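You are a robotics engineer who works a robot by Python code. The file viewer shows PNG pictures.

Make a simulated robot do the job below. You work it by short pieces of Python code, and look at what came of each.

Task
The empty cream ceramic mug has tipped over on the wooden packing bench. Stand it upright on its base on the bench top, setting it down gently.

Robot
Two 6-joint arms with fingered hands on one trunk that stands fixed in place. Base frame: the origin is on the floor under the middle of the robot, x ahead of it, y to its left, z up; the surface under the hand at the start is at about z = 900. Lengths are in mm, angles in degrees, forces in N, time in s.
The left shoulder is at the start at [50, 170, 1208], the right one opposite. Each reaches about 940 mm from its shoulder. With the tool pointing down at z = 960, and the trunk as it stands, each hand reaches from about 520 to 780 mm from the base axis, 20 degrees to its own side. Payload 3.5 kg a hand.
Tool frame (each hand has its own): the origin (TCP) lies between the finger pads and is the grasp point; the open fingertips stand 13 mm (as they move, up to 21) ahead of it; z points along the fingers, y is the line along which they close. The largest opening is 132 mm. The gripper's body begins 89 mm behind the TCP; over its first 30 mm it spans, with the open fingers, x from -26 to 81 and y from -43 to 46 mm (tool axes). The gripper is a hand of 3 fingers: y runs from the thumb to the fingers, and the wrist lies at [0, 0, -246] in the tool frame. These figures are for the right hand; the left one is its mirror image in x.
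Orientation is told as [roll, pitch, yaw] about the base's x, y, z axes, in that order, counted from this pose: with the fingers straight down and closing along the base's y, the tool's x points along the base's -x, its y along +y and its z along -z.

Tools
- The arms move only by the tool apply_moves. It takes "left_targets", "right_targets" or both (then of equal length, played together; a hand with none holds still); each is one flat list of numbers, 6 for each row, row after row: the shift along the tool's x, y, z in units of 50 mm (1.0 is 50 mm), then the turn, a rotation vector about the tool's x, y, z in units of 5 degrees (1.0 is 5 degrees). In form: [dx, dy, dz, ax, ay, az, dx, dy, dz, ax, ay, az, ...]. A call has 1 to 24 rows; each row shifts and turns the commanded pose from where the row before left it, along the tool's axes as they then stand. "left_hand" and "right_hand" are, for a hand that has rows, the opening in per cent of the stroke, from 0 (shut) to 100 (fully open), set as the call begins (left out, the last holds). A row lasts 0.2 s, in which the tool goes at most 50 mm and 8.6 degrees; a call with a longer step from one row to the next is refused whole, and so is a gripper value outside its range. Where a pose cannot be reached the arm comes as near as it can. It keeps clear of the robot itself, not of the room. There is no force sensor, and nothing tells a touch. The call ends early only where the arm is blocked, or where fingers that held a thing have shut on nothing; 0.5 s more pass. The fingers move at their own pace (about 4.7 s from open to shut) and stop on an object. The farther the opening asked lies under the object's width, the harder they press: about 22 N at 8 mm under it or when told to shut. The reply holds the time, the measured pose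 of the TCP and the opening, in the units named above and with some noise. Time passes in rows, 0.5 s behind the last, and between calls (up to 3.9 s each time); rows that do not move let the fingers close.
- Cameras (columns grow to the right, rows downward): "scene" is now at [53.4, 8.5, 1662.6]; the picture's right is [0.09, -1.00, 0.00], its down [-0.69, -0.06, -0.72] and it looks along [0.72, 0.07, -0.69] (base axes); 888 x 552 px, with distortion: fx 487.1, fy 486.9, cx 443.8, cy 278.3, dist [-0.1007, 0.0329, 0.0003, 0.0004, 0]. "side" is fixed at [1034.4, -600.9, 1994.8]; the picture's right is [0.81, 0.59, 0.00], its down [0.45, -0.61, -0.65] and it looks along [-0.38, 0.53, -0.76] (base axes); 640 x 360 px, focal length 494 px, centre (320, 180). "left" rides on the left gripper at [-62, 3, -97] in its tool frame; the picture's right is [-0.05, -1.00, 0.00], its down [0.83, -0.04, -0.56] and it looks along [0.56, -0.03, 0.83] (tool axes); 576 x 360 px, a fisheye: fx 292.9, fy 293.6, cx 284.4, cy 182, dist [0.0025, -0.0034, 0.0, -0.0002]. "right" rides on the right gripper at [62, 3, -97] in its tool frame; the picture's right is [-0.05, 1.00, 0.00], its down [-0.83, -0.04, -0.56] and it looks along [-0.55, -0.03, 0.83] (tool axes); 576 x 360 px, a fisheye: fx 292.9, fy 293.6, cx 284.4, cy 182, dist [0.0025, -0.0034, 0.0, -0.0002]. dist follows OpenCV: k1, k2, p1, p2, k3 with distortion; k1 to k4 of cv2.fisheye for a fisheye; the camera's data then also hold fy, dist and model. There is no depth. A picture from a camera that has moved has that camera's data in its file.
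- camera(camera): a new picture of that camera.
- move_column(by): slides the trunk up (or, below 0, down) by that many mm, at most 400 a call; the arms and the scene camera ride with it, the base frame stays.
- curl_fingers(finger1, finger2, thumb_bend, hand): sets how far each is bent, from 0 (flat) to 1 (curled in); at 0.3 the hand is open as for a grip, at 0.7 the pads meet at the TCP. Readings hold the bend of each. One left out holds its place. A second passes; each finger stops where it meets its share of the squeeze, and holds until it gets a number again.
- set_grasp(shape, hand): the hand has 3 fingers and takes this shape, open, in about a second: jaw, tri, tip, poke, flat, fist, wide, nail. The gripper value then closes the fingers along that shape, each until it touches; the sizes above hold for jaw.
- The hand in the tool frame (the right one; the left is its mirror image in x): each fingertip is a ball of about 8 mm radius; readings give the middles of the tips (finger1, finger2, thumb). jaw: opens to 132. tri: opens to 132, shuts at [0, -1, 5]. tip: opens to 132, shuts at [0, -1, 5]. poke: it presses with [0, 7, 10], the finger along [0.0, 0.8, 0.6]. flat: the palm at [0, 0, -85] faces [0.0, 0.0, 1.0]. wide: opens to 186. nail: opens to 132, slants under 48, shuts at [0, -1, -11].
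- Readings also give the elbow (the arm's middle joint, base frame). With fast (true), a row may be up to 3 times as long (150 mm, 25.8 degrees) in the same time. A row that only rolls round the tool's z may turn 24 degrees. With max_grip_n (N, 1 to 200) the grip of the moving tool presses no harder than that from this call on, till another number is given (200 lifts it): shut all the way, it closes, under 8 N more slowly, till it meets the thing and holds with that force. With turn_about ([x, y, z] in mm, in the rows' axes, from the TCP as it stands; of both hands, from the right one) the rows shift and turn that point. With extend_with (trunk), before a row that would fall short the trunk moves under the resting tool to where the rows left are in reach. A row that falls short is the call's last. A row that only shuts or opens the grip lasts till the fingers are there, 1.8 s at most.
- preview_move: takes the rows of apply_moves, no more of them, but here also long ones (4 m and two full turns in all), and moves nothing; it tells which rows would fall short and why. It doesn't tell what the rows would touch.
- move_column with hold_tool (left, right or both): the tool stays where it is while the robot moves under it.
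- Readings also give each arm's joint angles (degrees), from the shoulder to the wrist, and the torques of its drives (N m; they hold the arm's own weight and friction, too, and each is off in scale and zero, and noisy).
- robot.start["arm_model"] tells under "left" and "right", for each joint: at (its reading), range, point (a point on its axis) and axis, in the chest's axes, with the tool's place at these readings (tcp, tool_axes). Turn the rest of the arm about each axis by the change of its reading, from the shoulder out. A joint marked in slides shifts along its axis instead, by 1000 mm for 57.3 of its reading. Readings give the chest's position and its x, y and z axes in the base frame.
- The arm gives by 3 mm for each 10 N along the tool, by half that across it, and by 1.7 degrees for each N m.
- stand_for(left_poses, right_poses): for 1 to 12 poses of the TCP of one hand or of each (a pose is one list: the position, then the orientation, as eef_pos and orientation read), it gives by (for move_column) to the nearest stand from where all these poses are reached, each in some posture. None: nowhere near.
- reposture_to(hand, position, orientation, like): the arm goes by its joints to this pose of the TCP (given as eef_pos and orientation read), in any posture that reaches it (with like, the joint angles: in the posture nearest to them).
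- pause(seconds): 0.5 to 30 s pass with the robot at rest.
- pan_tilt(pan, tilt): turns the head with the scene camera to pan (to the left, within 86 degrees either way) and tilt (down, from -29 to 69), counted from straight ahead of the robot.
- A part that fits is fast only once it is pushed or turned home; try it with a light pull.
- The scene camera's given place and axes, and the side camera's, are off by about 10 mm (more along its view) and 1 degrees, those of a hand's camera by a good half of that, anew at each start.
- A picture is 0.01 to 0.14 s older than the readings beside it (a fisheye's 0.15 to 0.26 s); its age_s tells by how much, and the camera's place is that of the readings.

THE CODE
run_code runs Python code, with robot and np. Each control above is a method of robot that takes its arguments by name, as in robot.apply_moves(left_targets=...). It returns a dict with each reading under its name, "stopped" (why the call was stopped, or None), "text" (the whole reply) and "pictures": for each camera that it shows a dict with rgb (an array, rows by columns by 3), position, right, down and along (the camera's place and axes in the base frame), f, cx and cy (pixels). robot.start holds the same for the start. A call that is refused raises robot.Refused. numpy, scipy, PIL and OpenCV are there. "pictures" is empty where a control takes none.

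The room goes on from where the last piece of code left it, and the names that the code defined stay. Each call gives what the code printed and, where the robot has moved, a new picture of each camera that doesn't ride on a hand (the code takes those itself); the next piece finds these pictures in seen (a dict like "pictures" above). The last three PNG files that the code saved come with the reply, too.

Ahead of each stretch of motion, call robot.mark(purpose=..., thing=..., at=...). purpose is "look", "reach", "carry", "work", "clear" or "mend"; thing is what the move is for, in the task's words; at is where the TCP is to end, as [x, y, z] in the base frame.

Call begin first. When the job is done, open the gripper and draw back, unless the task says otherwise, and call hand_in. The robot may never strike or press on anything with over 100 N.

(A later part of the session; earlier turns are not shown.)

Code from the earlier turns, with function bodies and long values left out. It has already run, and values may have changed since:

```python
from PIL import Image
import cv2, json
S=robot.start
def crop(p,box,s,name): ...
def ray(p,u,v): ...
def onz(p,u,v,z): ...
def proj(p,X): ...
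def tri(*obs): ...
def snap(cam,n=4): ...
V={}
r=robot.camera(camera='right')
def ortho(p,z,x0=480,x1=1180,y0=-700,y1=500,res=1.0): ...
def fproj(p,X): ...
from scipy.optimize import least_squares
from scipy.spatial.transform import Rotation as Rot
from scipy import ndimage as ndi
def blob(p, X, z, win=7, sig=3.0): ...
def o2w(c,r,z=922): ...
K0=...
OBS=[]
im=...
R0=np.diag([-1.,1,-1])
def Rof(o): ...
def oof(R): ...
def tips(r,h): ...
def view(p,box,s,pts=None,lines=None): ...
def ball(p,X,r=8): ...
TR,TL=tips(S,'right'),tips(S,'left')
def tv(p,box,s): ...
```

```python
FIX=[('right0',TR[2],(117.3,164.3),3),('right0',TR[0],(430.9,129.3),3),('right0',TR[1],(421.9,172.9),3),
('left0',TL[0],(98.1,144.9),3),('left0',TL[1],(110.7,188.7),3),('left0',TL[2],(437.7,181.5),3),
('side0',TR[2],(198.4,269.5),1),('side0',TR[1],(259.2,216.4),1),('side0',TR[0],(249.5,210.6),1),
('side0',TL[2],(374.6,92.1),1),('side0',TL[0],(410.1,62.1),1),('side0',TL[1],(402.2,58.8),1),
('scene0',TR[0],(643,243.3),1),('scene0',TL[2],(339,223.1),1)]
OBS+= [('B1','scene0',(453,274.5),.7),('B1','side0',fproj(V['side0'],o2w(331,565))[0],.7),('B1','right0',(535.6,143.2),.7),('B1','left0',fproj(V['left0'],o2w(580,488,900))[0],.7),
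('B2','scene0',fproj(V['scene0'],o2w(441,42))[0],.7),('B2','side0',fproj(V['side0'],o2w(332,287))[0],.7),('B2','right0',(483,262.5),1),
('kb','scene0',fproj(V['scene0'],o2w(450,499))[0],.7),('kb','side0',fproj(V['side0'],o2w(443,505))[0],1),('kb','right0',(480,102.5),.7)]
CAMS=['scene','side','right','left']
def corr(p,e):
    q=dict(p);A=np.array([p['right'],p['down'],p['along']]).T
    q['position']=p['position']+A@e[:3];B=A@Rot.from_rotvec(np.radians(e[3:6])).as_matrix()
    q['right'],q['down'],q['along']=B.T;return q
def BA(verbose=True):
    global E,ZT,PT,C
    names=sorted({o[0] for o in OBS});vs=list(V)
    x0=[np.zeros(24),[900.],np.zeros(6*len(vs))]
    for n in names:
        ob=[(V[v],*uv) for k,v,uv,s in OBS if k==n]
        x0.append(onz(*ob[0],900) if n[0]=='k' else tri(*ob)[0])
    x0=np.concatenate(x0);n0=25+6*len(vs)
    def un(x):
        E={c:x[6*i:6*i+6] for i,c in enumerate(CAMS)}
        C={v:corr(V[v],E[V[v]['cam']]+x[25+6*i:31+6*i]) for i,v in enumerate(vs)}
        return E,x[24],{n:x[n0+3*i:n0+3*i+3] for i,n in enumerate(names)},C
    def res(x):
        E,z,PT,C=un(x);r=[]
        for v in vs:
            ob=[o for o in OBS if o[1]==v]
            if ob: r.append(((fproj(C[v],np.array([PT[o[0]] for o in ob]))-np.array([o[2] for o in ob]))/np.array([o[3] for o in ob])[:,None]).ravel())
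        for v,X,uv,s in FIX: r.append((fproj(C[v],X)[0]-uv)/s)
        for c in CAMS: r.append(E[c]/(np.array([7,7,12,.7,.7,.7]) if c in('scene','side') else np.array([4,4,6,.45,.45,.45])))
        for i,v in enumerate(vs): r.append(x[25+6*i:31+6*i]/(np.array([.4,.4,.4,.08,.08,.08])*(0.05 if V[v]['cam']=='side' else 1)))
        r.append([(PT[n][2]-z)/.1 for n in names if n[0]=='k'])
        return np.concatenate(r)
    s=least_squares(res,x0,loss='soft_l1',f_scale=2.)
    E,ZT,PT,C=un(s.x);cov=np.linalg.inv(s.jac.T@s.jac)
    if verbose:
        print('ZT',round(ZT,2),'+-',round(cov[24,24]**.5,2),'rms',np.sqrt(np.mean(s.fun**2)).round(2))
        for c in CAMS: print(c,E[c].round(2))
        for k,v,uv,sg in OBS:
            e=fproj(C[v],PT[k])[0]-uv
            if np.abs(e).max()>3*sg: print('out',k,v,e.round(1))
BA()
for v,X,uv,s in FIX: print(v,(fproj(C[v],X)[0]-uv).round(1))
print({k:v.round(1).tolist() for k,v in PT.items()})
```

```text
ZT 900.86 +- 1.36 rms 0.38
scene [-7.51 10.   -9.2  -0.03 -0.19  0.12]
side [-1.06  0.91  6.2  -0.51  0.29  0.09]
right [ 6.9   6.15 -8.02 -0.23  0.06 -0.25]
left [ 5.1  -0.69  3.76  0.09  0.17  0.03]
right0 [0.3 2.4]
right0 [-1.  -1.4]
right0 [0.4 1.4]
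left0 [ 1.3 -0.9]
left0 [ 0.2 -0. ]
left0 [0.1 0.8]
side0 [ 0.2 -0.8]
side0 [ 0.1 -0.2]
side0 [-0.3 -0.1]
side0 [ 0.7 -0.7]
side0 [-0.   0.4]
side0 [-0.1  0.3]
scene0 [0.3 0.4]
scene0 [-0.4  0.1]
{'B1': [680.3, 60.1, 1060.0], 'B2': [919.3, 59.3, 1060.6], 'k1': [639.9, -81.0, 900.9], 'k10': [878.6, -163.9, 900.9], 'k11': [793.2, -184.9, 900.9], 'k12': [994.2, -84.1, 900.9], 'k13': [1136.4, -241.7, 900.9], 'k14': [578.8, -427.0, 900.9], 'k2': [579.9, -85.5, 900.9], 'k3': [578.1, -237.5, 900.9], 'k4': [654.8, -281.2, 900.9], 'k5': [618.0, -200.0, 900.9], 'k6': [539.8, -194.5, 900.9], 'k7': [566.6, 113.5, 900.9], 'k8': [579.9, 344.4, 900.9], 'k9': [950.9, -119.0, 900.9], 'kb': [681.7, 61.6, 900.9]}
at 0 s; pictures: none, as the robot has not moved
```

```python
def frame(u):
    u=u/np.linalg.norm(u);a=np.array([1.,0,0]);a=a-u*(a@u);a/=np.linalg.norm(a);return u,a,np.cross(u,a)
def circ(c,u,r,n=90):
    u,a,b=frame(u);t=np.linspace(0,2*np.pi,n)[:,None];return c+r*(np.cos(t)*a+np.sin(t)*b)
def muglines(p,c,u,r,L):
    u=u/np.linalg.norm(u);d=p['position']-c;d=d-u*(d@u);D=np.linalg.norm(d);d/=D;e=np.cross(u,d);out=[circ(c+u*L/2,u,r),circ(c-u*L/2,u,r)]
    if D>r:
        for s in (1,-1):
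            o=r*(d*r/D+s*e*np.sqrt(1-(r/D)**2));out.append(c+o+np.linspace(-L/2,L/2,30)[:,None]*u)
    return out
def pdist(P2,q):
    a,b=P2[:-1],P2[1:];d=b-a;t=np.clip(((q-a)*d).sum(1)/(d*d).sum(1),0,1);return np.linalg.norm(a+t[:,None]*d-q,axis=1).min()
def px(pts,x0,y0,s): return (np.array(pts,float)+.5)/s-.5+[x0,y0]
MO=[('scene0','rim',px([(699,270),(704,350),(701,440),(696,520),(688,600)],440,255,10)),
('scene0','base',px([(233,320),(224,420),(222,480),(226,540)],440,255,10)),
('scene0','side',px([(280,240),(450,241),(650,247),(280,612),(450,622),(650,633)],440,255,10)),
('side0','rim',px([(171,480),(190,540),(240,605),(310,655),(390,674),(436,660),(440,610),(395,515),(320,462),(230,440)],325,210,10)),
('side0','base',px([(430,187),(500,200),(570,245),(620,305),(634,360)],325,210,10)),
('side0','side',px([(210,417),(290,315),(360,232),(480,610),(540,522),(600,432)],325,210,10)),
('right0','side',px([(360,195),(440,197)],380,80,5)),
('right0','base',px([(522,232),(543,300),(530,375)],380,80,5))]
def mres(c,u,r,L,MO):
    out=[]
    for v,k,pts in MO:
        Ls=[fproj(C[v],l) for l in muglines(C[v],c,u,r,L)]
        for q in pts: out.append(pdist(Ls[0],q) if k=='rim' else pdist(Ls[1],q) if k=='base' else min(pdist(l,q) for l in Ls[2:]))
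    return np.array(out)
uv_=lambda a,b:np.array([np.sin(np.radians(a)),-np.cos(np.radians(a)),np.tan(np.radians(b))])
s=least_squares(lambda x:np.r_[mres(x[:3],uv_(x[3],x[4]),x[5],x[6],MO),x[4]/1],[745,0,941,0,0,40,95]);print(s.x.round(1),np.abs(s.fun).max())
mc,mu,mr,mL=s.x[:3],uv_(*s.x[3:5]),s.x[5],s.x[6]
hp=onz(C['side0'],*px([(600,668)],325,210,10)[0],906);print('handle tip',hp, np.degrees(np.arctan2(hp[2]-mc[2],hp[0]-mc[0])))
Image.fromarray(np.hstack([view(C['scene0'],(445,255,530,340),8,None,muglines(C['scene0'],mc,mu,mr,mL)),view(C['side0'],(325,210,410,295),8,None,muglines(C['side0'],mc,mu,mr,mL))])).save('a.png')
```

```text
[742.8  -3.8 939.5   1.1   1.   39.3  92.9] 1.297747846930745
handle tip [809.34077379 -15.41559882 906.        ] -26.72193497653378
at 0 s; pictures: a.png
```

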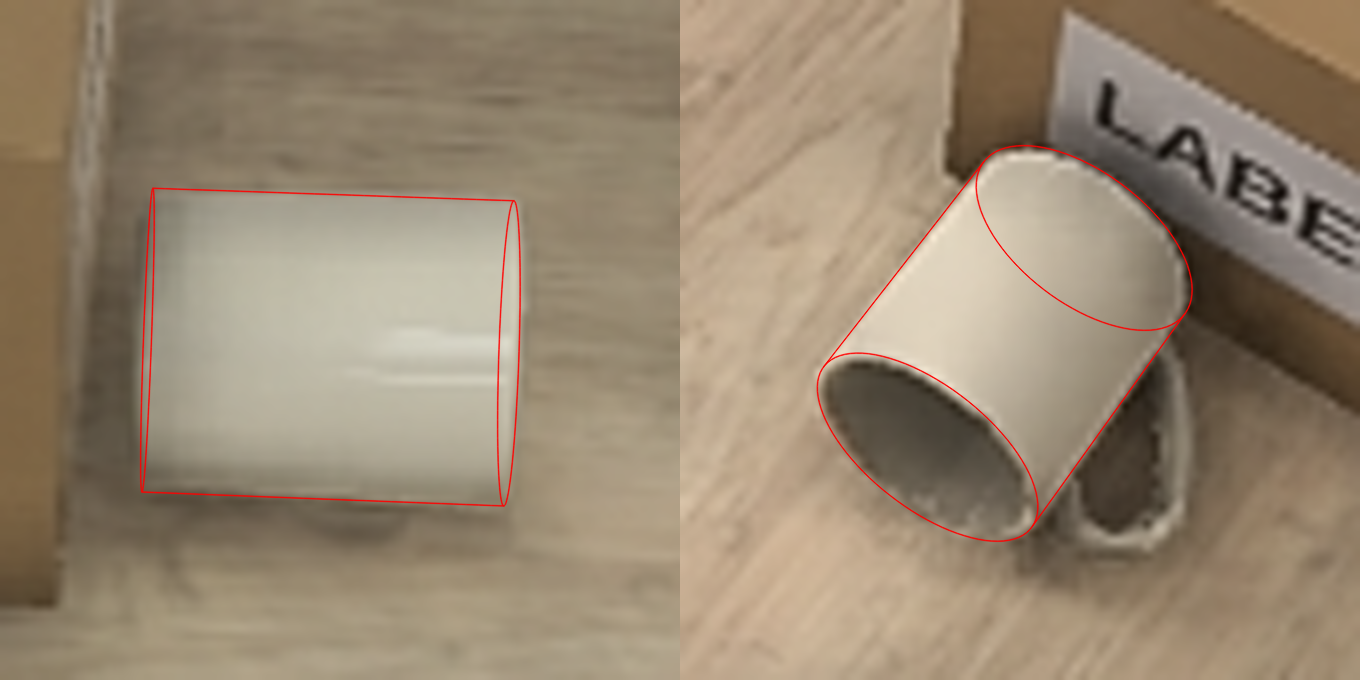

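```python
AM=S['arm_model']['right'];CH=np.array(S['chest position'])
def fk(q):
    R=np.eye(3);t=np.zeros(3)
    for i in range(7):
        a=np.array(AM['axis'][i]);p=np.array(AM['point'][i]);d=np.radians(q[i]-AM['at'][i])
        if AM['slides'][i]: Ri=np.eye(3);ti=a*d*1000
        else: Ri=Rot.from_rotvec(a*d).as_matrix();ti=p-Ri@p
        t=R@ti+t;R=R@Ri
    return CH+R@np.array(AM['tcp'])+t,R@np.array(AM['tool_axes']).T
def ik(p,R,q0):
    def f(q):
        a,B=fk(q);return np.r_[a-p,200*Rot.from_matrix(B@R.T).as_rotvec(),q[2]]
    return least_squares(f,q0).x
def graspR(u,tilt,phi,opt):
    u=u/np.linalg.norm(u);ex=np.cross([0,0,1.],u);ex/=np.linalg.norm(ex);ez=np.cross(u,ex)
    ph,t=np.radians(phi),np.radians(tilt)
    y=np.cos(ph)*ex+np.sin(ph)*ez;dn=np.sin(ph)*ex-np.cos(ph)*ez
    z=np.cos(t)*dn-np.sin(t)*u
    y=y if opt=='A' else -y
    return np.c_[np.cross(y,z),y,z]
def upright(Rg,u,head):
    u=u/np.linalg.norm(u);ax=np.cross(u,[0,0,1.]);Q=Rot.from_rotvec(ax/np.linalg.norm(ax)*np.arccos(u[2])).as_matrix();R=Q@Rg
    h=np.degrees(np.arctan2(R[1,2],R[0,2]));return Rot.from_euler('z',head-h,degrees=True).as_matrix()@R
def bez(Pc,t):
    Pc=np.array(Pc,float)
    while len(Pc)>1: Pc=Pc[:-1]*(1-t)+Pc[1:]*t
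    return Pc[0]
def slerp(A,B,t): return A@Rot.from_rotvec(Rot.from_matrix(A.T@B).as_rotvec()*t).as_matrix()
def trap(t,a=.2):
    t=float(np.clip(t,0,1));v=1/(1-a)
    return v*t*t/(2*a) if t<a else 1-v*(1-t)**2/(2*a) if t>1-a else v*(t-a/2)
def rows(p,R,poses):
    out=[]
    for p2,R2 in poses:
        out.append(np.r_[R.T@(p2-p)/50,np.degrees(Rot.from_matrix(R.T@R2).as_rotvec())/5]);p,R=p2,R2
    out=np.array(out);print('rows',len(out),'max step',(np.linalg.norm(out[:,:3],axis=1).max()*50).round(1),(np.linalg.norm(out[:,3:],axis=1).max()*5).round(1))
    return out.ravel().tolist()
def joints(poses,q):
    Q=[]
    for p,R in poses: q=ik(p,R,q);Q.append(q)
    return np.array(Q)
np.set_printoptions(suppress=True,linewidth=160)
p0,Rs=np.array(S['right_eef_pos']),Rof(S['right_orientation']);q0=np.array(S['right_joint angles'])
u0=uv_(1.0,0.5)
for opt,phi in (('A',15),('B',12)):
    Rg=graspR(u0,45,phi,opt);pg=mc-9*Rg[:,2];pp=pg-110*Rg[:,2]
    path=[(bez([p0,pp-70*Rg[:,2],pp],trap(t)),slerp(Rs,Rg,trap(t))) for t in np.linspace(0,1,17)[1:]]+[(pg,Rg)]
    Q=joints(path,q0);print(opt,oof(Rg).round(1));print(Q[::2].round(0))
    for head in (0,-30,-55):
        Rf=upright(Rg,u0,head);pf=np.array([700,-140,975.])
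        path2=[(bez([pg,pg+[0,-40,90],pf+[0,0,70],pf],trap(t)),slerp(Rg,Rf,trap(t))) for t in np.linspace(0,1,21)[1:]]
        Q2=joints(path2,Q[-1]);print(head,np.degrees(Rot.from_matrix(Rf@Rg.T).magnitude()).round(),'wrist',(pf-246*Rf[:,2]).round());print(Q2[3::4].round(0))
```

```text
A [ 20.6  42.6 -74.6]
[[  12.  115.   -0.   12.    1. -115. -101.]
 [  11.  111.    0.   13.    5. -114.  -90.]
 [   9.  106.    0.   13.   13. -112.  -74.]
 [   9.  102.   -0.   14.   21. -108.  -60.]
 [   8.   98.   -0.   14.   28. -103.  -47.]
 [   8.   94.    0.   14.   36.  -97.  -36.]
 [   8.   91.   -0.   13.   42.  -90.  -25.]
 [   8.   89.   -0.   13.   46.  -86.  -19.]
 [   1.   82.    0.   14.   47.  -75.  -18.]]
0 111.0 wrist [ 526. -140. 1149.]
[[  1.  86.  -0.  13.  39. -77. -25.]
 [ -0.  92.  -0.  11.  23. -76. -41.]
 [ -2.  93.   0.   8.  11. -68. -59.]
 [ -3.  88.  -0.   5.   1. -50. -77.]
 [ -4.  83.   0.   4.  -4. -38. -84.]]
-30 98.0 wrist [ 549.  -53. 1149.]
[[  0.  87.   0.  13.  37. -77. -20.]
 [ -3.  93.   0.  11.  17. -78. -26.]
 [ -6.  94.  -0.   9.  -3. -72. -34.]
 [-11.  89.   0.   6. -24. -61. -36.]
 [-13.  83.  -0.   6. -37. -54. -32.]]
-55 91.0 wrist [ 600.    2. 1149.]
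[[ -0.  87.  -0.  13.  35. -77. -16.]
 [ -4.  93.  -0.  12.  13. -80. -15.]
 [ -9.  94.   0.  11.  -9. -79. -15.]
 [-14.  89.  -0.   9. -32. -75. -13.]
 [-17.  84.   0.   9. -45. -73.  -8.]]
B [-16.6 -43.3 102.6]
[[  12.  115.    0.   12.    1. -114. -103.]
 [  11.  112.    0.   11.    4. -108. -109.]
 [   9.  108.   -0.   10.   11.  -99. -120.]
 [   8.  103.   -0.   10.   18.  -92. -134.]
 [   8.   99.   -0.   10.   26.  -86. -150.]
 [   8.   95.    0.   11.   34.  -84. -167.]
 [   8.   91.   -0.   12.   41.  -85. -184.]
 [   8.   89.   -0.   13.   45.  -87. -194.]
 [   1.   82.   -0.   14.   46.  -78. -196.]]
0 112.0 wrist [ 526. -140. 1149.]
[[   1.   87.    0.   13.   38.  -79. -202.]
 [  -1.   92.    0.   11.   23.  -78. -219.]
 [  -2.   93.    0.    8.   10.  -69. -238.]
 [  -3.   88.   -0.    5.    0.  -51. -256.]
 [  -4.   83.   -0.    4.   -4.  -38. -264.]]
-30 99.0 wrist [ 549.  -53. 1149.]
[[  -0.   87.   -0.   13.   36.  -79. -198.]
 [  -3.   93.   -0.   12.   16.  -79. -205.]
 [  -6.   94.    0.    9.   -3.  -74. -213.]
 [ -11.   89.    0.    6.  -24.  -61. -216.]
 [ -13.   83.   -0.    6.  -37.  -54. -212.]]
-55 92.0 wrist [ 600.    2. 1149.]
[[  -0.   87.   -0.   14.   35.  -79. -194.]
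 [  -4.   94.   -0.   12.   13.  -82. -194.]
 [  -9.   95.   -0.   11.   -9.  -81. -195.]
 [ -14.   89.   -0.    9.  -32.  -76. -192.]
 [ -17.   84.   -0.    9.  -45.  -73. -188.]]
at 0 s; pictures: none, as the robot has not moved
```

```python
Rg=graspR(u0,45,15,'A');pg=mc-9*Rg[:,2];pp=pg-105*Rg[:,2]
path=[(bez([p0,pp-70*Rg[:,2],pp],trap(t)),slerp(Rs,Rg,trap(t))) for t in np.linspace(0,1,16)[1:]]
rw=rows(p0,Rs,path)
pv=robot.preview_move(right_targets=rw+rows(pp,Rg,[(pg,Rg)]));print(pv['text'])
```

```text
rows 15 max step 36.9 7.7
rows 1 max step 105.0 0.0
every row is in reach
right fingertips at the last pose, as now bent (base frame): [[811.0, 3.0, 969.0], [816.0, -14.0, 953.0], [669.0, -9.0, 923.0]]
at 0 s; pictures: scene, side
```

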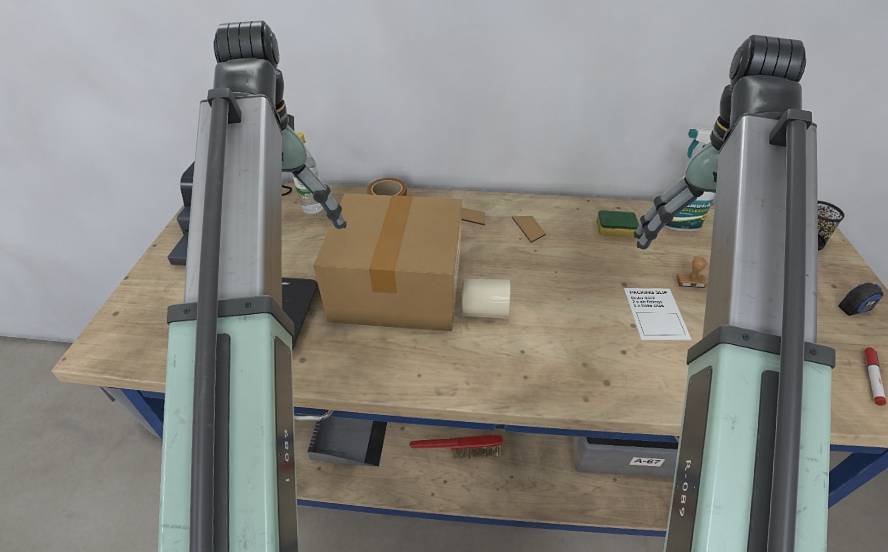

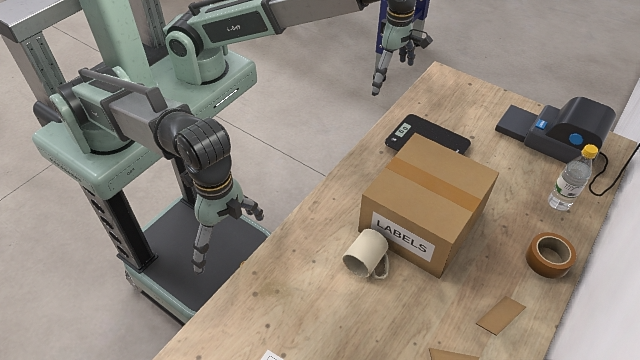

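```python
robot.mark(purpose='reach',thing='cream ceramic mug',at=pg.round(1).tolist())
r1=robot.apply_moves(right_targets=rw,right_hand=85)
def show(r): print(r['stopped'],{k:v for k,v in r.items() if k.startswith('right') or k in('t','chest position')})
show(r1);print(pp.round(1),oof(Rg).round(1),list(r1['pictures']))
cp,cR=pp.copy(),Rg.copy()
```

```text
None {'t': 4.0, 'right_eef_pos': [722.9, -83.3, 1018.3], 'right_orientation': [20.6, 42.5, -74.6], 'right_grip_width': 111.0, 'right_shape': 'jaw', 'right_bend': [0.36, 0.36, 0.37], 'right_fingertips': [[12.6, 63.6, 4.4], [-12.1, 63.6, 5.1], [0.3, -65.2, 3.5]], 'right_joint angles': [7.9, 88.3, 0.0, 12.4, 46.3, -84.7, -18.3], 'right_joint torques': [0.8, 15.05, -0.93, -0.91, 0.68, 0.05, 0.04], 'right_elbow': [580.4, -245.9, 1187.4], "right joints allow a turn about the tool's z of": [190.0, -150.0], 'chest position': [-0.4, 0.2, 1207.3]}
[ 723.3  -84.1 1018.1] [ 20.6  42.6 -74.6] []
at 4 s; pictures: scene, side
```

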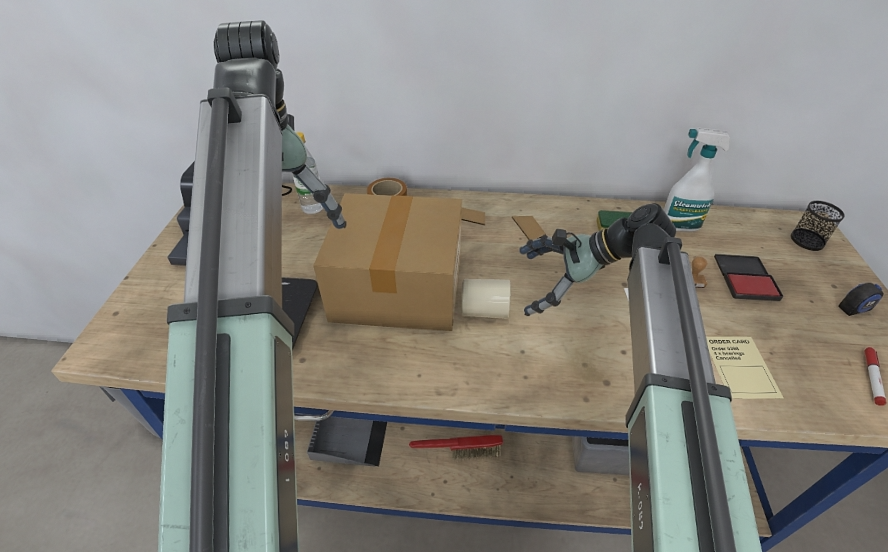

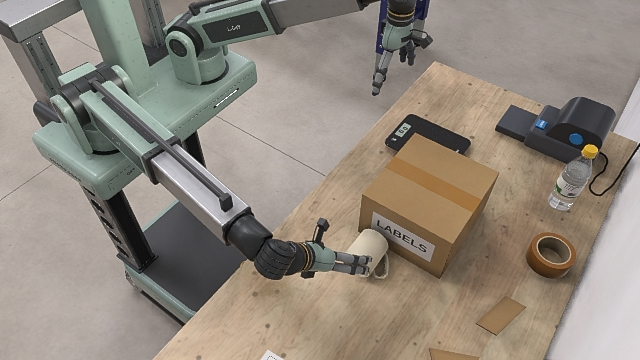

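```python
for c in ('right','scene','side'): V[c+'1']=snap(c)
c1=corr(V['right1'],E['right'])
Image.fromarray(view(c1,(0,0,576,360),3,np.array(list(PT.values())),muglines(c1,mc,mu,mr,mL))).save('a.png')
Image.fromarray(view(c1,(160,120,400,360),5)).save('b.png')
```

```text
at 4 s; pictures: a.png, b.png
```

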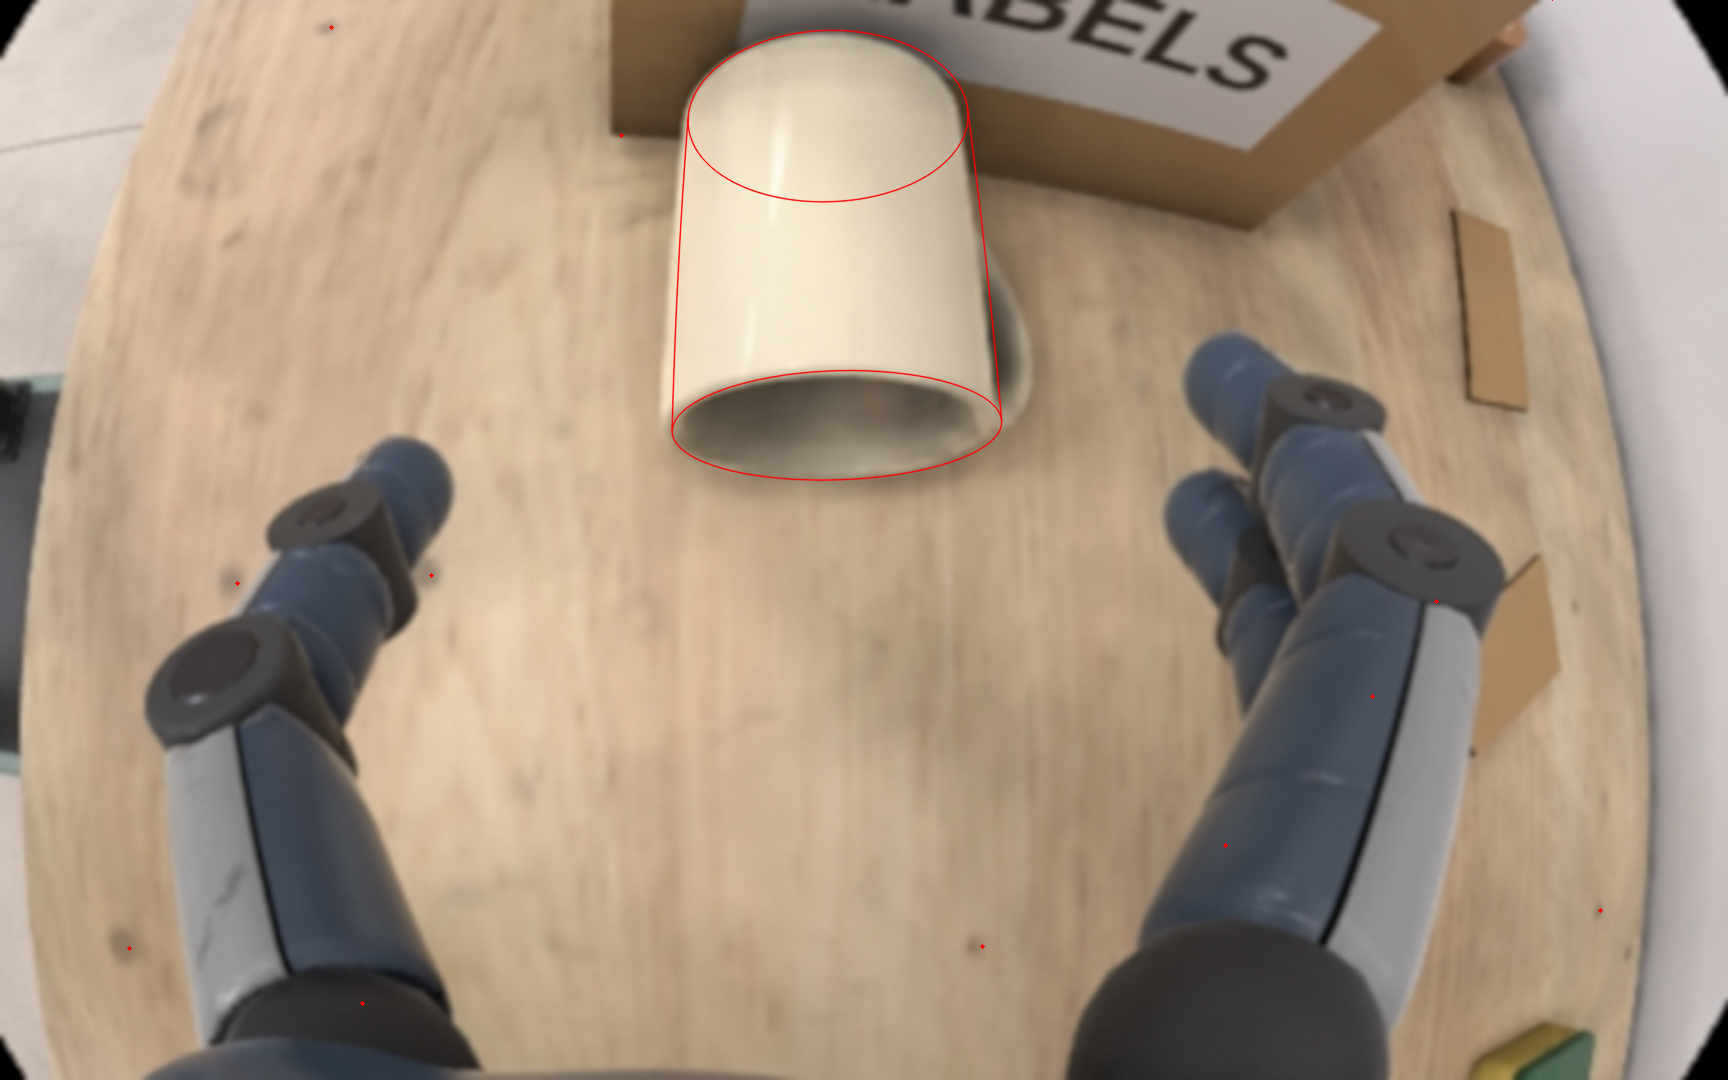

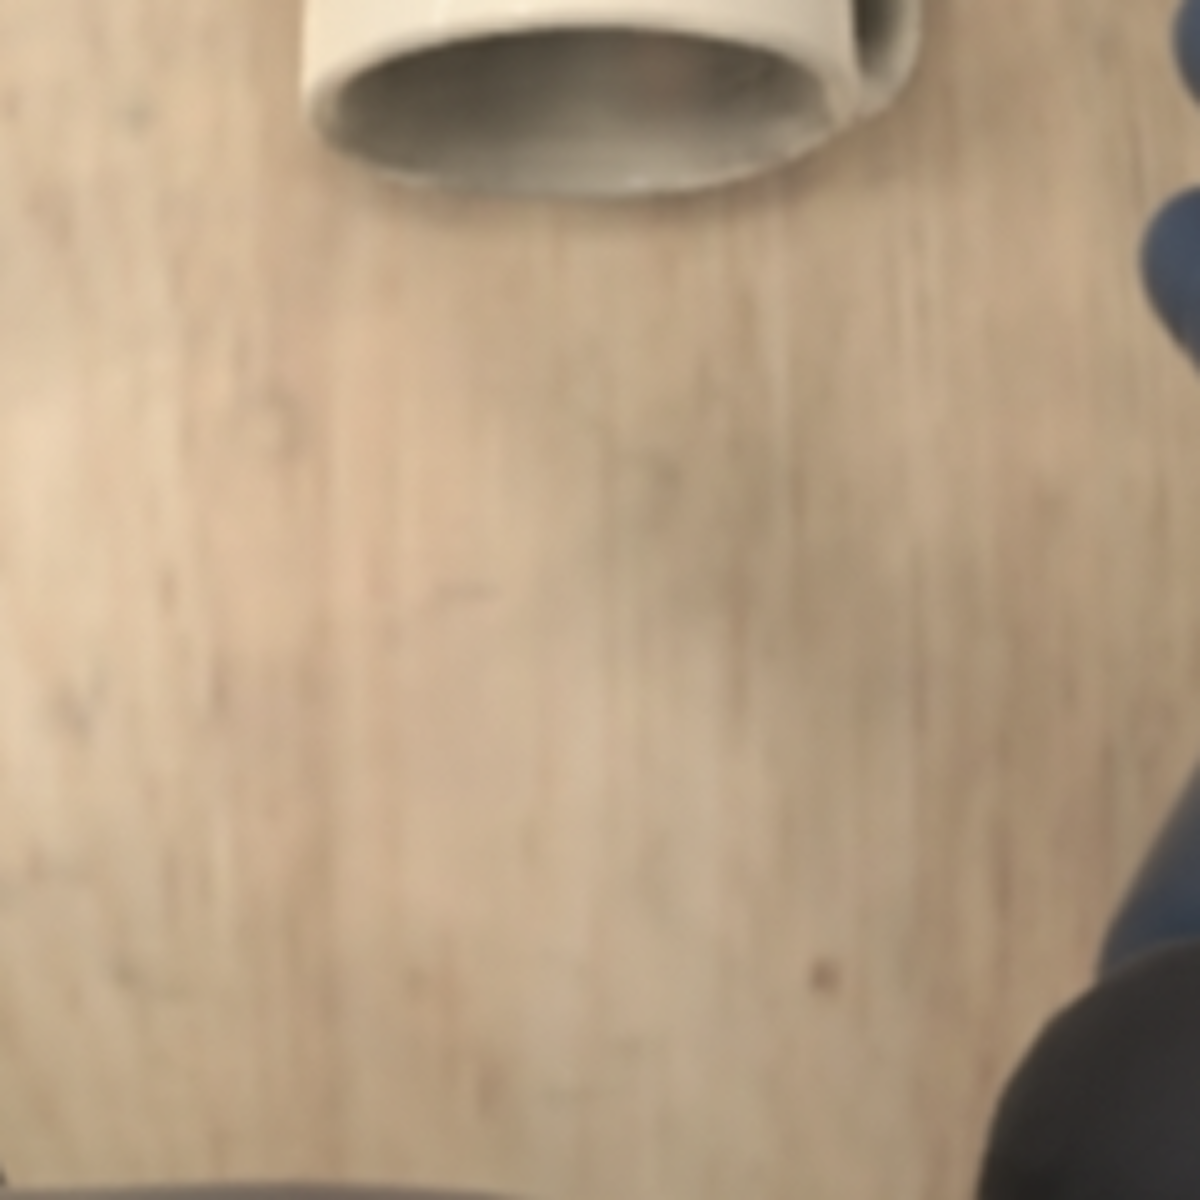

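```python
for k in ('k7','k2','k6','k11'):
    uv,Y,s=blob(c1,PT[k],ZT,win=5);print(k,(Y-PT[k]).round(1),round(s,1));OBS.append((k,'right1',uv,0.5))
OBS.append(('k13','right1',px([(1597,911)],0,0,3)[0],.6))
OBS.append(('kb','right1',px([(611,133)],0,0,3)[0],.7))
OBS+=[('kc','right1',px([(1251,231)],0,0,3)[0],.7),('kc','side0',fproj(V['side0'],o2w(443,268))[0],.7)]
T1=tips(r1,'right')
FIX+=[('right1',T1[2],px([(403,490)],0,0,3)[0],3),('right1',T1[0],px([(1240,389)],0,0,3)[0],3),('right1',T1[1],px([(1215,520)],0,0,3)[0],3)]
BA()
def edgepts(p,L,w=4,minstr=3):
    # snap a projected model line to the strongest colour edge along its normal
    P2=fproj(p,L);T=np.gradient(P2,axis=0);T/=np.linalg.norm(T,axis=1)[:,None];N=np.c_[-T[:,1],T[:,0]];out=[]
    ss=np.arange(-w,w+.01,.1);im=p['rgb'].astype(float)
    F=[ndi.spline_filter(im[...,c]) for c in range(3)]
    for q,n in zip(P2,N):
        xy=q+ss[:,None]*n
        if xy.min()<1 or xy[:,0].max()>im.shape[1]-2 or xy[:,1].max()>im.shape[0]-2: continue
        pr=np.stack([ndi.map_coordinates(F[c],[xy[:,1],xy[:,0]],order=3,prefilter=False) for c in range(3)],1)
        g=np.linalg.norm(ndi.gaussian_filter1d(pr,5,axis=0,order=1,mode='nearest'),axis=1)*10;i=g.argmax()
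        if g[i]>minstr and 7<i<len(ss)-8: out.append(xy[i])
    return np.array(out)
MO1=MO+[('right1','rim',px([(661,428),(690,463),(760,478),(830,479),(900,470),(960,449),(994,420)],0,0,3)),
('right1','side',px([(680,140),(673,230),(666,330),(661,400),(963,140),(975,240),(986,330),(992,385)],0,0,3)),
('right1','base',px([(700,76),(760,41),(830,31),(890,44),(940,78)],0,0,3))]
s=least_squares(lambda x:np.r_[mres(x[:3],uv_(x[3],x[4]),x[5],x[6],MO1),x[4]/1],[743,-4,940,0,0,39.5,93]);print(s.x.round(2),np.abs(s.fun).max())
mc,mu,mr,mL=s.x[:3],uv_(*s.x[3:5]),s.x[5],s.x[6]
Image.fromarray(np.hstack([view(C['right1'],(205,0,355,170),6,None,muglines(C['right1'],mc,mu,mr,mL)),view(C['right1'],(205,0,355,170),6)])).save('a.png')
Image.fromarray(np.hstack([view(C['scene0'],(450,265,520,335),10,None,muglines(C['scene0'],mc,mu,mr,mL)),view(C['scene0'],(450,265,520,335),10)])).save('b.png')
print({k:v.round(1).tolist() for k,v in PT.items() if k in('kb','kc','B1','B2')})
```

```text
k7 [-2.  0. -0.] -8.5
k2 [-3.2  1.5  0. ] -6.5
k6 [-2.9  0.4  0. ] -9.3
k11 [-2.3  0.2 -0. ] -5.5
ZT 901.53 +- 1.06 rms 0.41
scene [-7.48  9.38 -8.43 -0.09 -0.22  0.12]
side [-1.59  2.14  9.32 -0.42  0.3   0.07]
right [ 7.7   6.24 -7.68 -0.13  0.13 -0.29]
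left [ 5.09 -0.8   3.96 -0.03  0.17  0.01]
[741.64  -3.67 939.47   1.17   1.74  39.23  92.15] 1.7441863701192188
{'B1': [679.6, 60.6, 1060.2], 'B2': [917.8, 59.7, 1060.8], 'kb': [680.0, 62.1, 901.5], 'kc': [918.8, 61.5, 901.5]}
at 4 s; pictures: a.png, b.png
```

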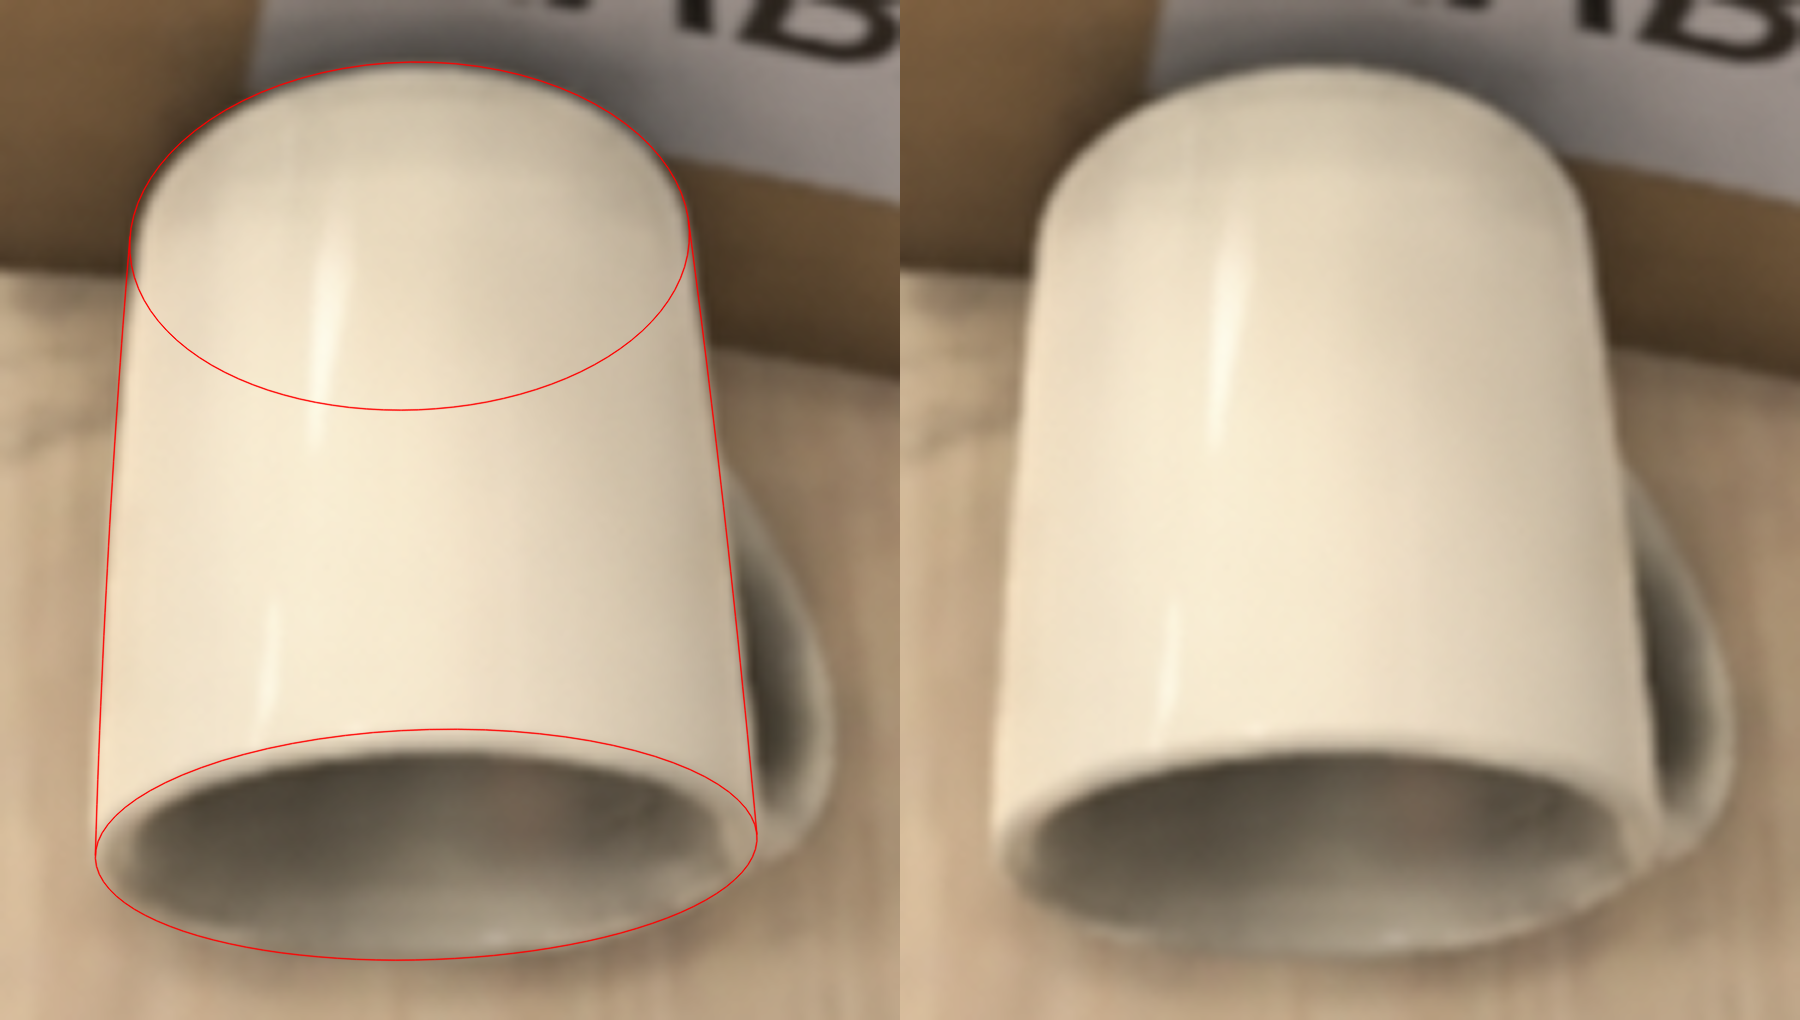

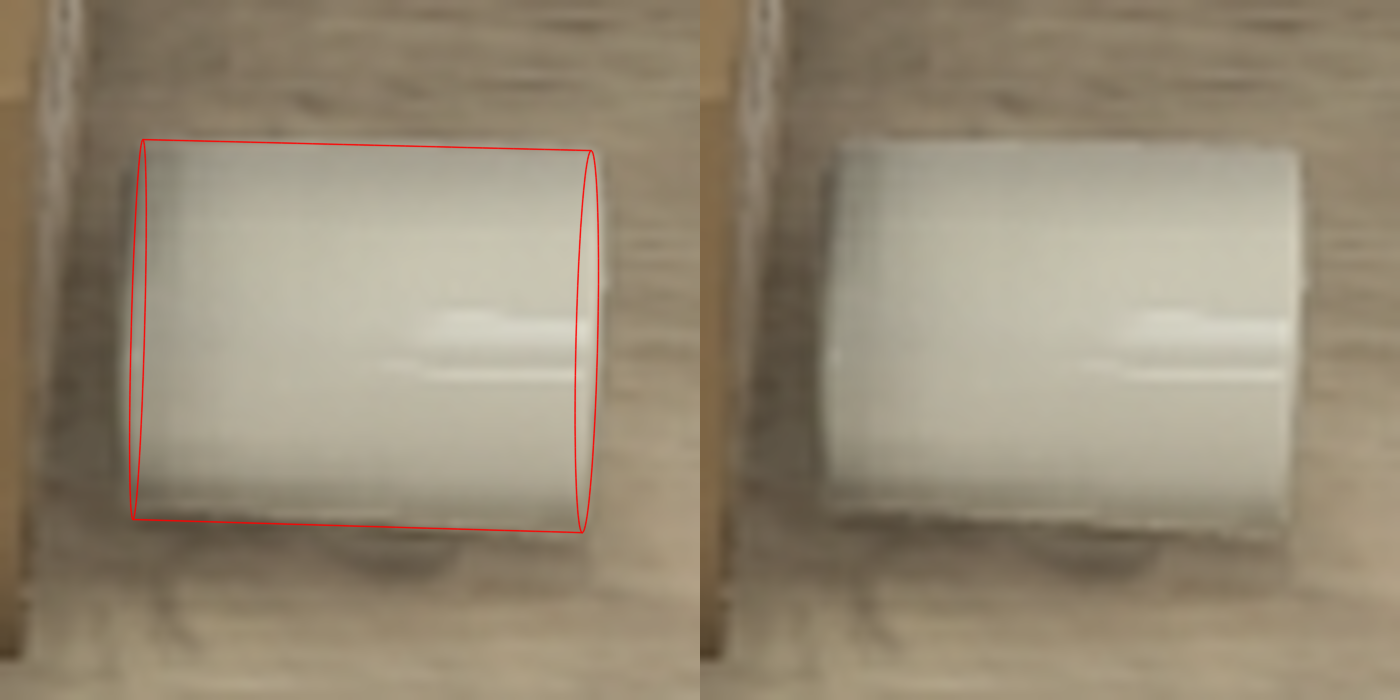

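```python
mc0=np.array([741.6,-3.7,940.0]);mu0=uv_(1.1,0.7)
pg=mc0-3.5*Rg[:,2]
path=[(cp+(pg-cp)*trap(t,.35),Rg) for t in np.linspace(0,1,9)[1:]]
robot.mark(purpose='reach',thing='cream ceramic mug',at=pg.round(1).tolist())
r2=robot.apply_moves(right_targets=rows(cp,cR,path));show(r2);cp=pg.copy();print(pg)
V['right2']=snap('right');c2=corr(V['right2'],E['right'])
Image.fromarray(view(c2,(0,0,576,360),2,np.array(list(PT.values())),muglines(c2,mc,mu,mr,mL))).save('a.png')
if r2['stopped'] is None and np.linalg.norm(np.array(r2['right_eef_pos'])-pg)<2.5:
    r3=robot.apply_moves(right_targets=[0]*6,right_hand=0);show(r3)
    V['right3']=snap('right');c3=corr(V['right3'],E['right'])
    Image.fromarray(view(c3,(0,0,576,360),2,np.array(list(PT.values())),muglines(c3,mc,mu,mr,mL))).save('b.png')
```

```text
rows 8 max step 21.2 0.0
None {'t': 6.0, 'right_eef_pos': [741.4, -7.3, 941.3], 'right_orientation': [20.5, 42.6, -74.6], 'right_grip_width': 111.0, 'right_shape': 'jaw', 'right_bend': [0.36, 0.36, 0.37], 'right_fingertips': [[12.6, 63.6, 4.4], [-12.1, 63.6, 5.1], [0.3, -65.2, 3.5]], 'right_joint angles': [0.9, 81.7, 0.0, 13.5, 46.9, -75.1, -18.3], 'right_joint torques': [1.08, 14.77, -0.85, -3.48, 0.75, 0.2, -0.14], 'right_elbow': [599.2, -178.8, 1126.6], "right joints allow a turn about the tool's z of": [190.0, -150.0], 'chest position': [-0.4, 0.3, 1207.3]}
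[741.00237988  -6.16472363 942.41205051]
None {'t': 8.6, 'right_eef_pos': [740.9, -7.1, 941.3], 'right_orientation': [20.7, 42.5, -74.6], 'right_grip_width': 70.2, 'right_shape': 'jaw', 'right_bend': [0.49, 0.49, 0.49], 'right_fingertips': [[12.0, 42.8, 5.0], [-12.3, 42.9, 5.4], [0.3, -44.4, 3.9]], 'right_joint angles': [0.9, 81.7, 0.0, 13.5, 46.9, -75.0, -18.3], 'right_joint torques': [1.53, 14.91, -1.05, -3.97, 0.55, 0.07, -0.07], 'right_elbow': [598.3, -173.8, 1126.1], "right joints allow a turn about the tool's z of": [190.0, -150.0], 'chest position': [-0.3, 0.3, 1207.3]}
at 9 s; pictures: scene, side, a.png, b.png
```

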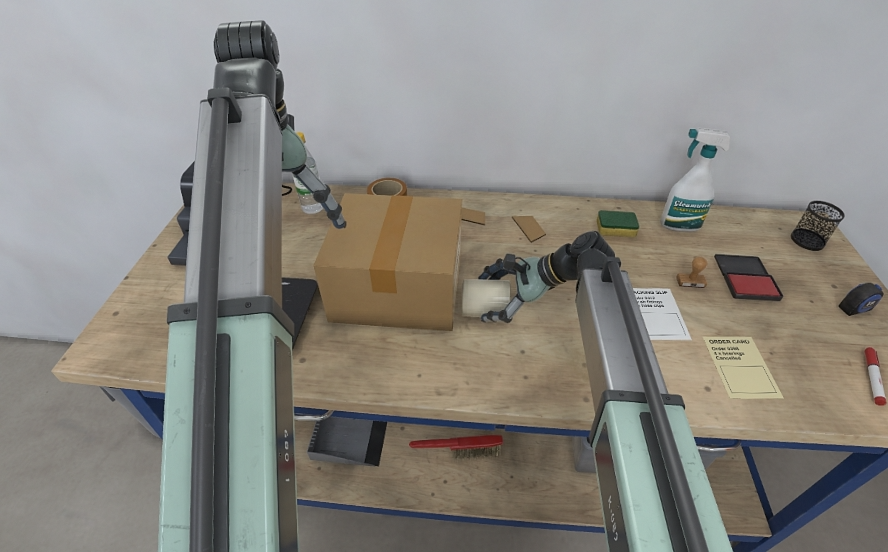

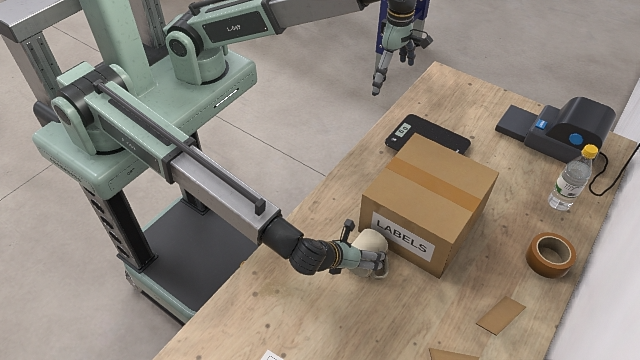

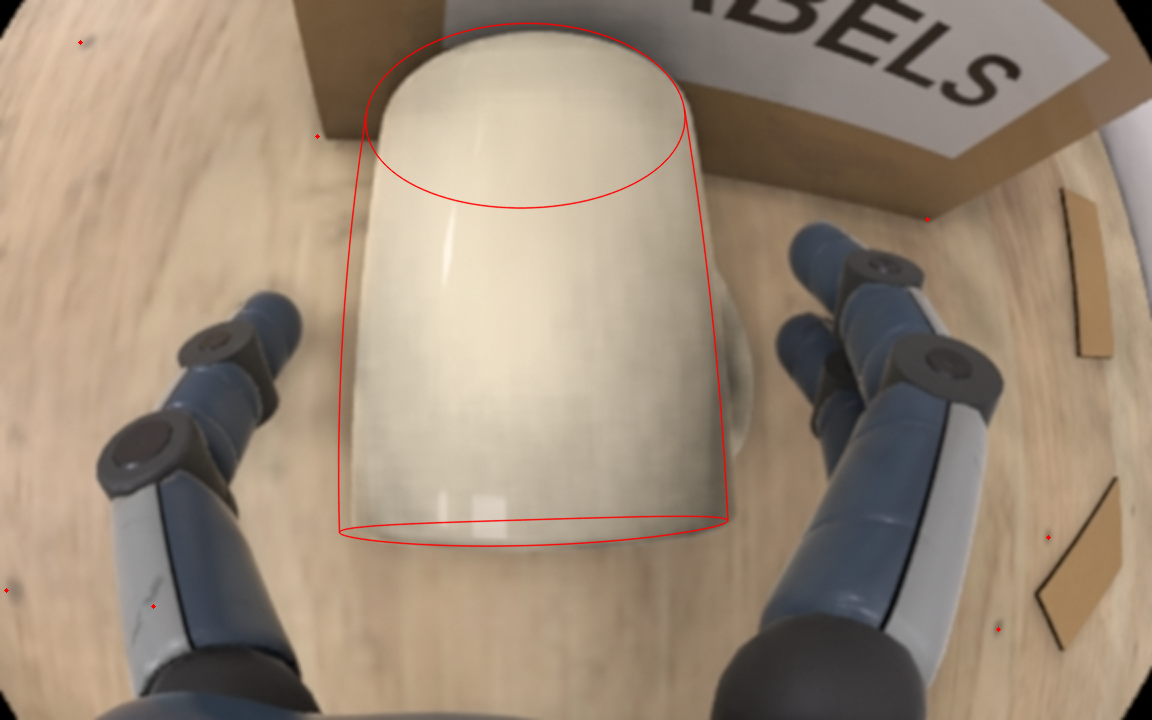

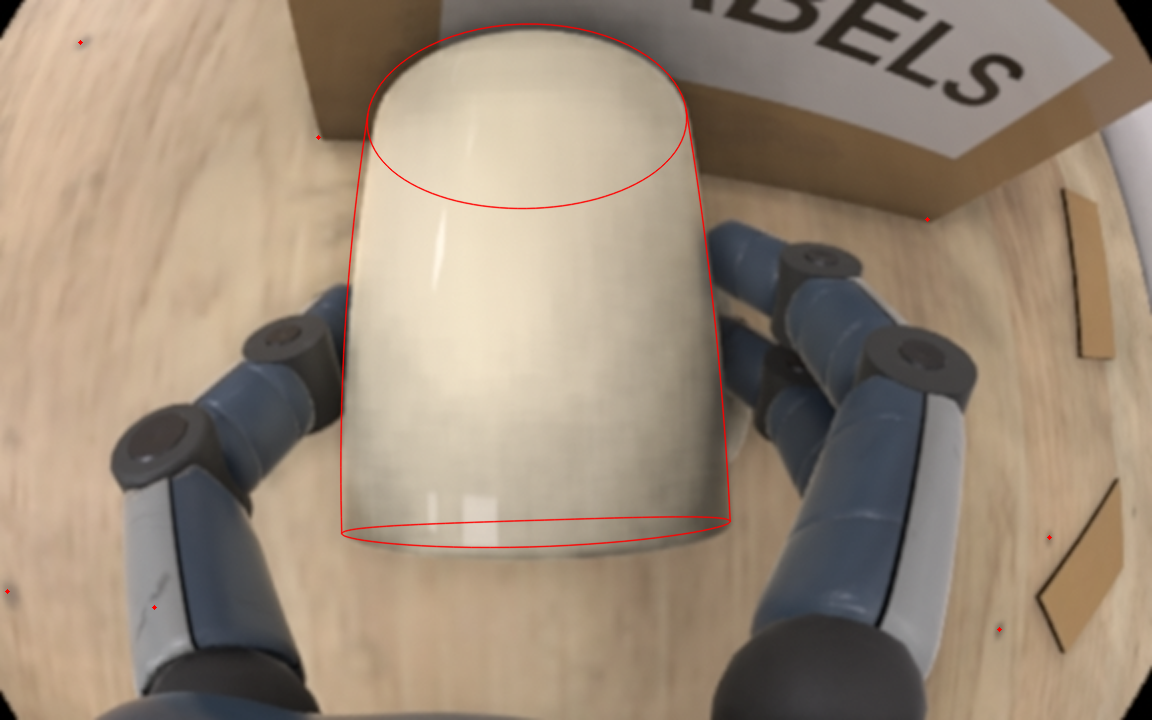

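```python
pm3,Rm3=np.array(r3['right_eef_pos']),Rof(r3['right_orientation'])
c_t=Rm3.T@(mc0+[0,-.5,1]-pm3);u_t=Rm3.T@(mu0/np.linalg.norm(mu0));print(c_t,u_t)
hd=np.array([np.cos(.47),0,-np.sin(.47)])
mp=np.r_[circ(mc0+47.5*mu0,mu0,39),circ(mc0-47.5*mu0,mu0,39),[mc0+hd*78+mu0*a+[0,0,-3] for a in(-15,0,25)]]
mp_t=(mp-pg)@Rg
hand_t=np.array([[x,y,z] for x in(-28,28) for y in(-75,75) for z in(-60,-20)]+[[x,y,z] for x in(-28,85) for y in(-46,46) for z in(-125,-85)]+[[x,y,z] for x in(-50,50) for y in(-50,50) for z in(-170,-246,-290)],float)
Rf=upright(Rg,mu0,-52)
pf=np.array([710,-160,901+47.5+16])-Rf@c_t
N=24
path2=[(bez([pg,pg+[0,-15,55],pg+[-10,-70,60],pf+[0,0,45],pf],trap(t,.25)),slerp(Rg,Rf,trap((t-.12)/.8,.25))) for t in np.linspace(0,1,N+1)[1:]]
def dbox(X): return np.linalg.norm(np.maximum(np.maximum([680,60,900]-X,X-[919,320,1061]),0),axis=1).min()
for p,R in path2:
    M=p+mp_t@R.T;H=p+hand_t@R.T
    print(p.round(),'mug over bench %.0f box %.0f | hand over bench %.0f box %.0f'%(M[:,2].min()-901,dbox(M),H[:,2].min()-901,dbox(H)))
rw2=rows(cp,cR,path2);print(robot.preview_move(right_targets=rw2)['text'])
```

```text
[1.72160749 0.65023897 2.36711997] [-0.70612633  0.00353505 -0.70807705]
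[741.  -6. 943.] mug over bench 0 box 16 | hand over bench 18 box 59
[741.  -7. 946.] mug over bench 3 box 17 | hand over bench 21 box 60
[741.  -9. 951.] mug over bench 8 box 18 | hand over bench 25 box 62
[741. -12. 957.] mug over bench 13 box 21 | hand over bench 32 box 64
[740. -16. 964.] mug over bench 19 box 24 | hand over bench 40 box 66
[739. -23. 972.] mug over bench 24 box 28 | hand over bench 49 box 68
[738. -31. 979.] mug over bench 27 box 34 | hand over bench 58 box 71
[736. -40. 984.] mug over bench 29 box 41 | hand over bench 66 box 74
[735. -50. 989.] mug over bench 30 box 49 | hand over bench 75 box 75
[732. -61. 993.] mug over bench 31 box 59 | hand over bench 82 box 72
[730. -72. 996.] mug over bench 32 box 70 | hand over bench 89 box 70
[727. -84. 998.] mug over bench 33 box 82 | hand over bench 95 box 67
[725. -96. 999.] mug over bench 33 box 96 | hand over bench 96 box 66
[ 722. -108.  999.] mug over bench 33 box 109 | hand over bench 95 box 66
[ 719. -120.  998.] mug over bench 33 box 123 | hand over bench 93 box 70
[ 717. -130.  996.] mug over bench 33 box 137 | hand over bench 90 box 68
[ 714. -140.  993.] mug over bench 33 box 150 | hand over bench 87 box 67
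[ 712. -148.  989.] mug over bench 31 box 163 | hand over bench 82 box 71
[ 711. -154.  984.] mug over bench 29 box 172 | hand over bench 77 box 74
[ 710. -157.  979.] mug over bench 26 box 178 | hand over bench 72 box 73
[ 709. -159.  974.] mug over bench 23 box 182 | hand over bench 68 box 72
[ 709. -160.  971.] mug over bench 20 box 183 | hand over bench 64 box 72
[ 709. -160.  968.] mug over bench 17 box 183 | hand over bench 61 box 72
[ 709. -160.  967.] mug over bench 16 box 183 | hand over bench 61 box 72
rows 24 max step 12.4 6.3
every row is in reach
right fingertips at the last pose, as now bent (base frame): [[740.0, -130.0, 955.0], [750.0, -143.0, 972.0], [676.0, -189.0, 964.0]]
at 9 s; pictures: scene, side
```

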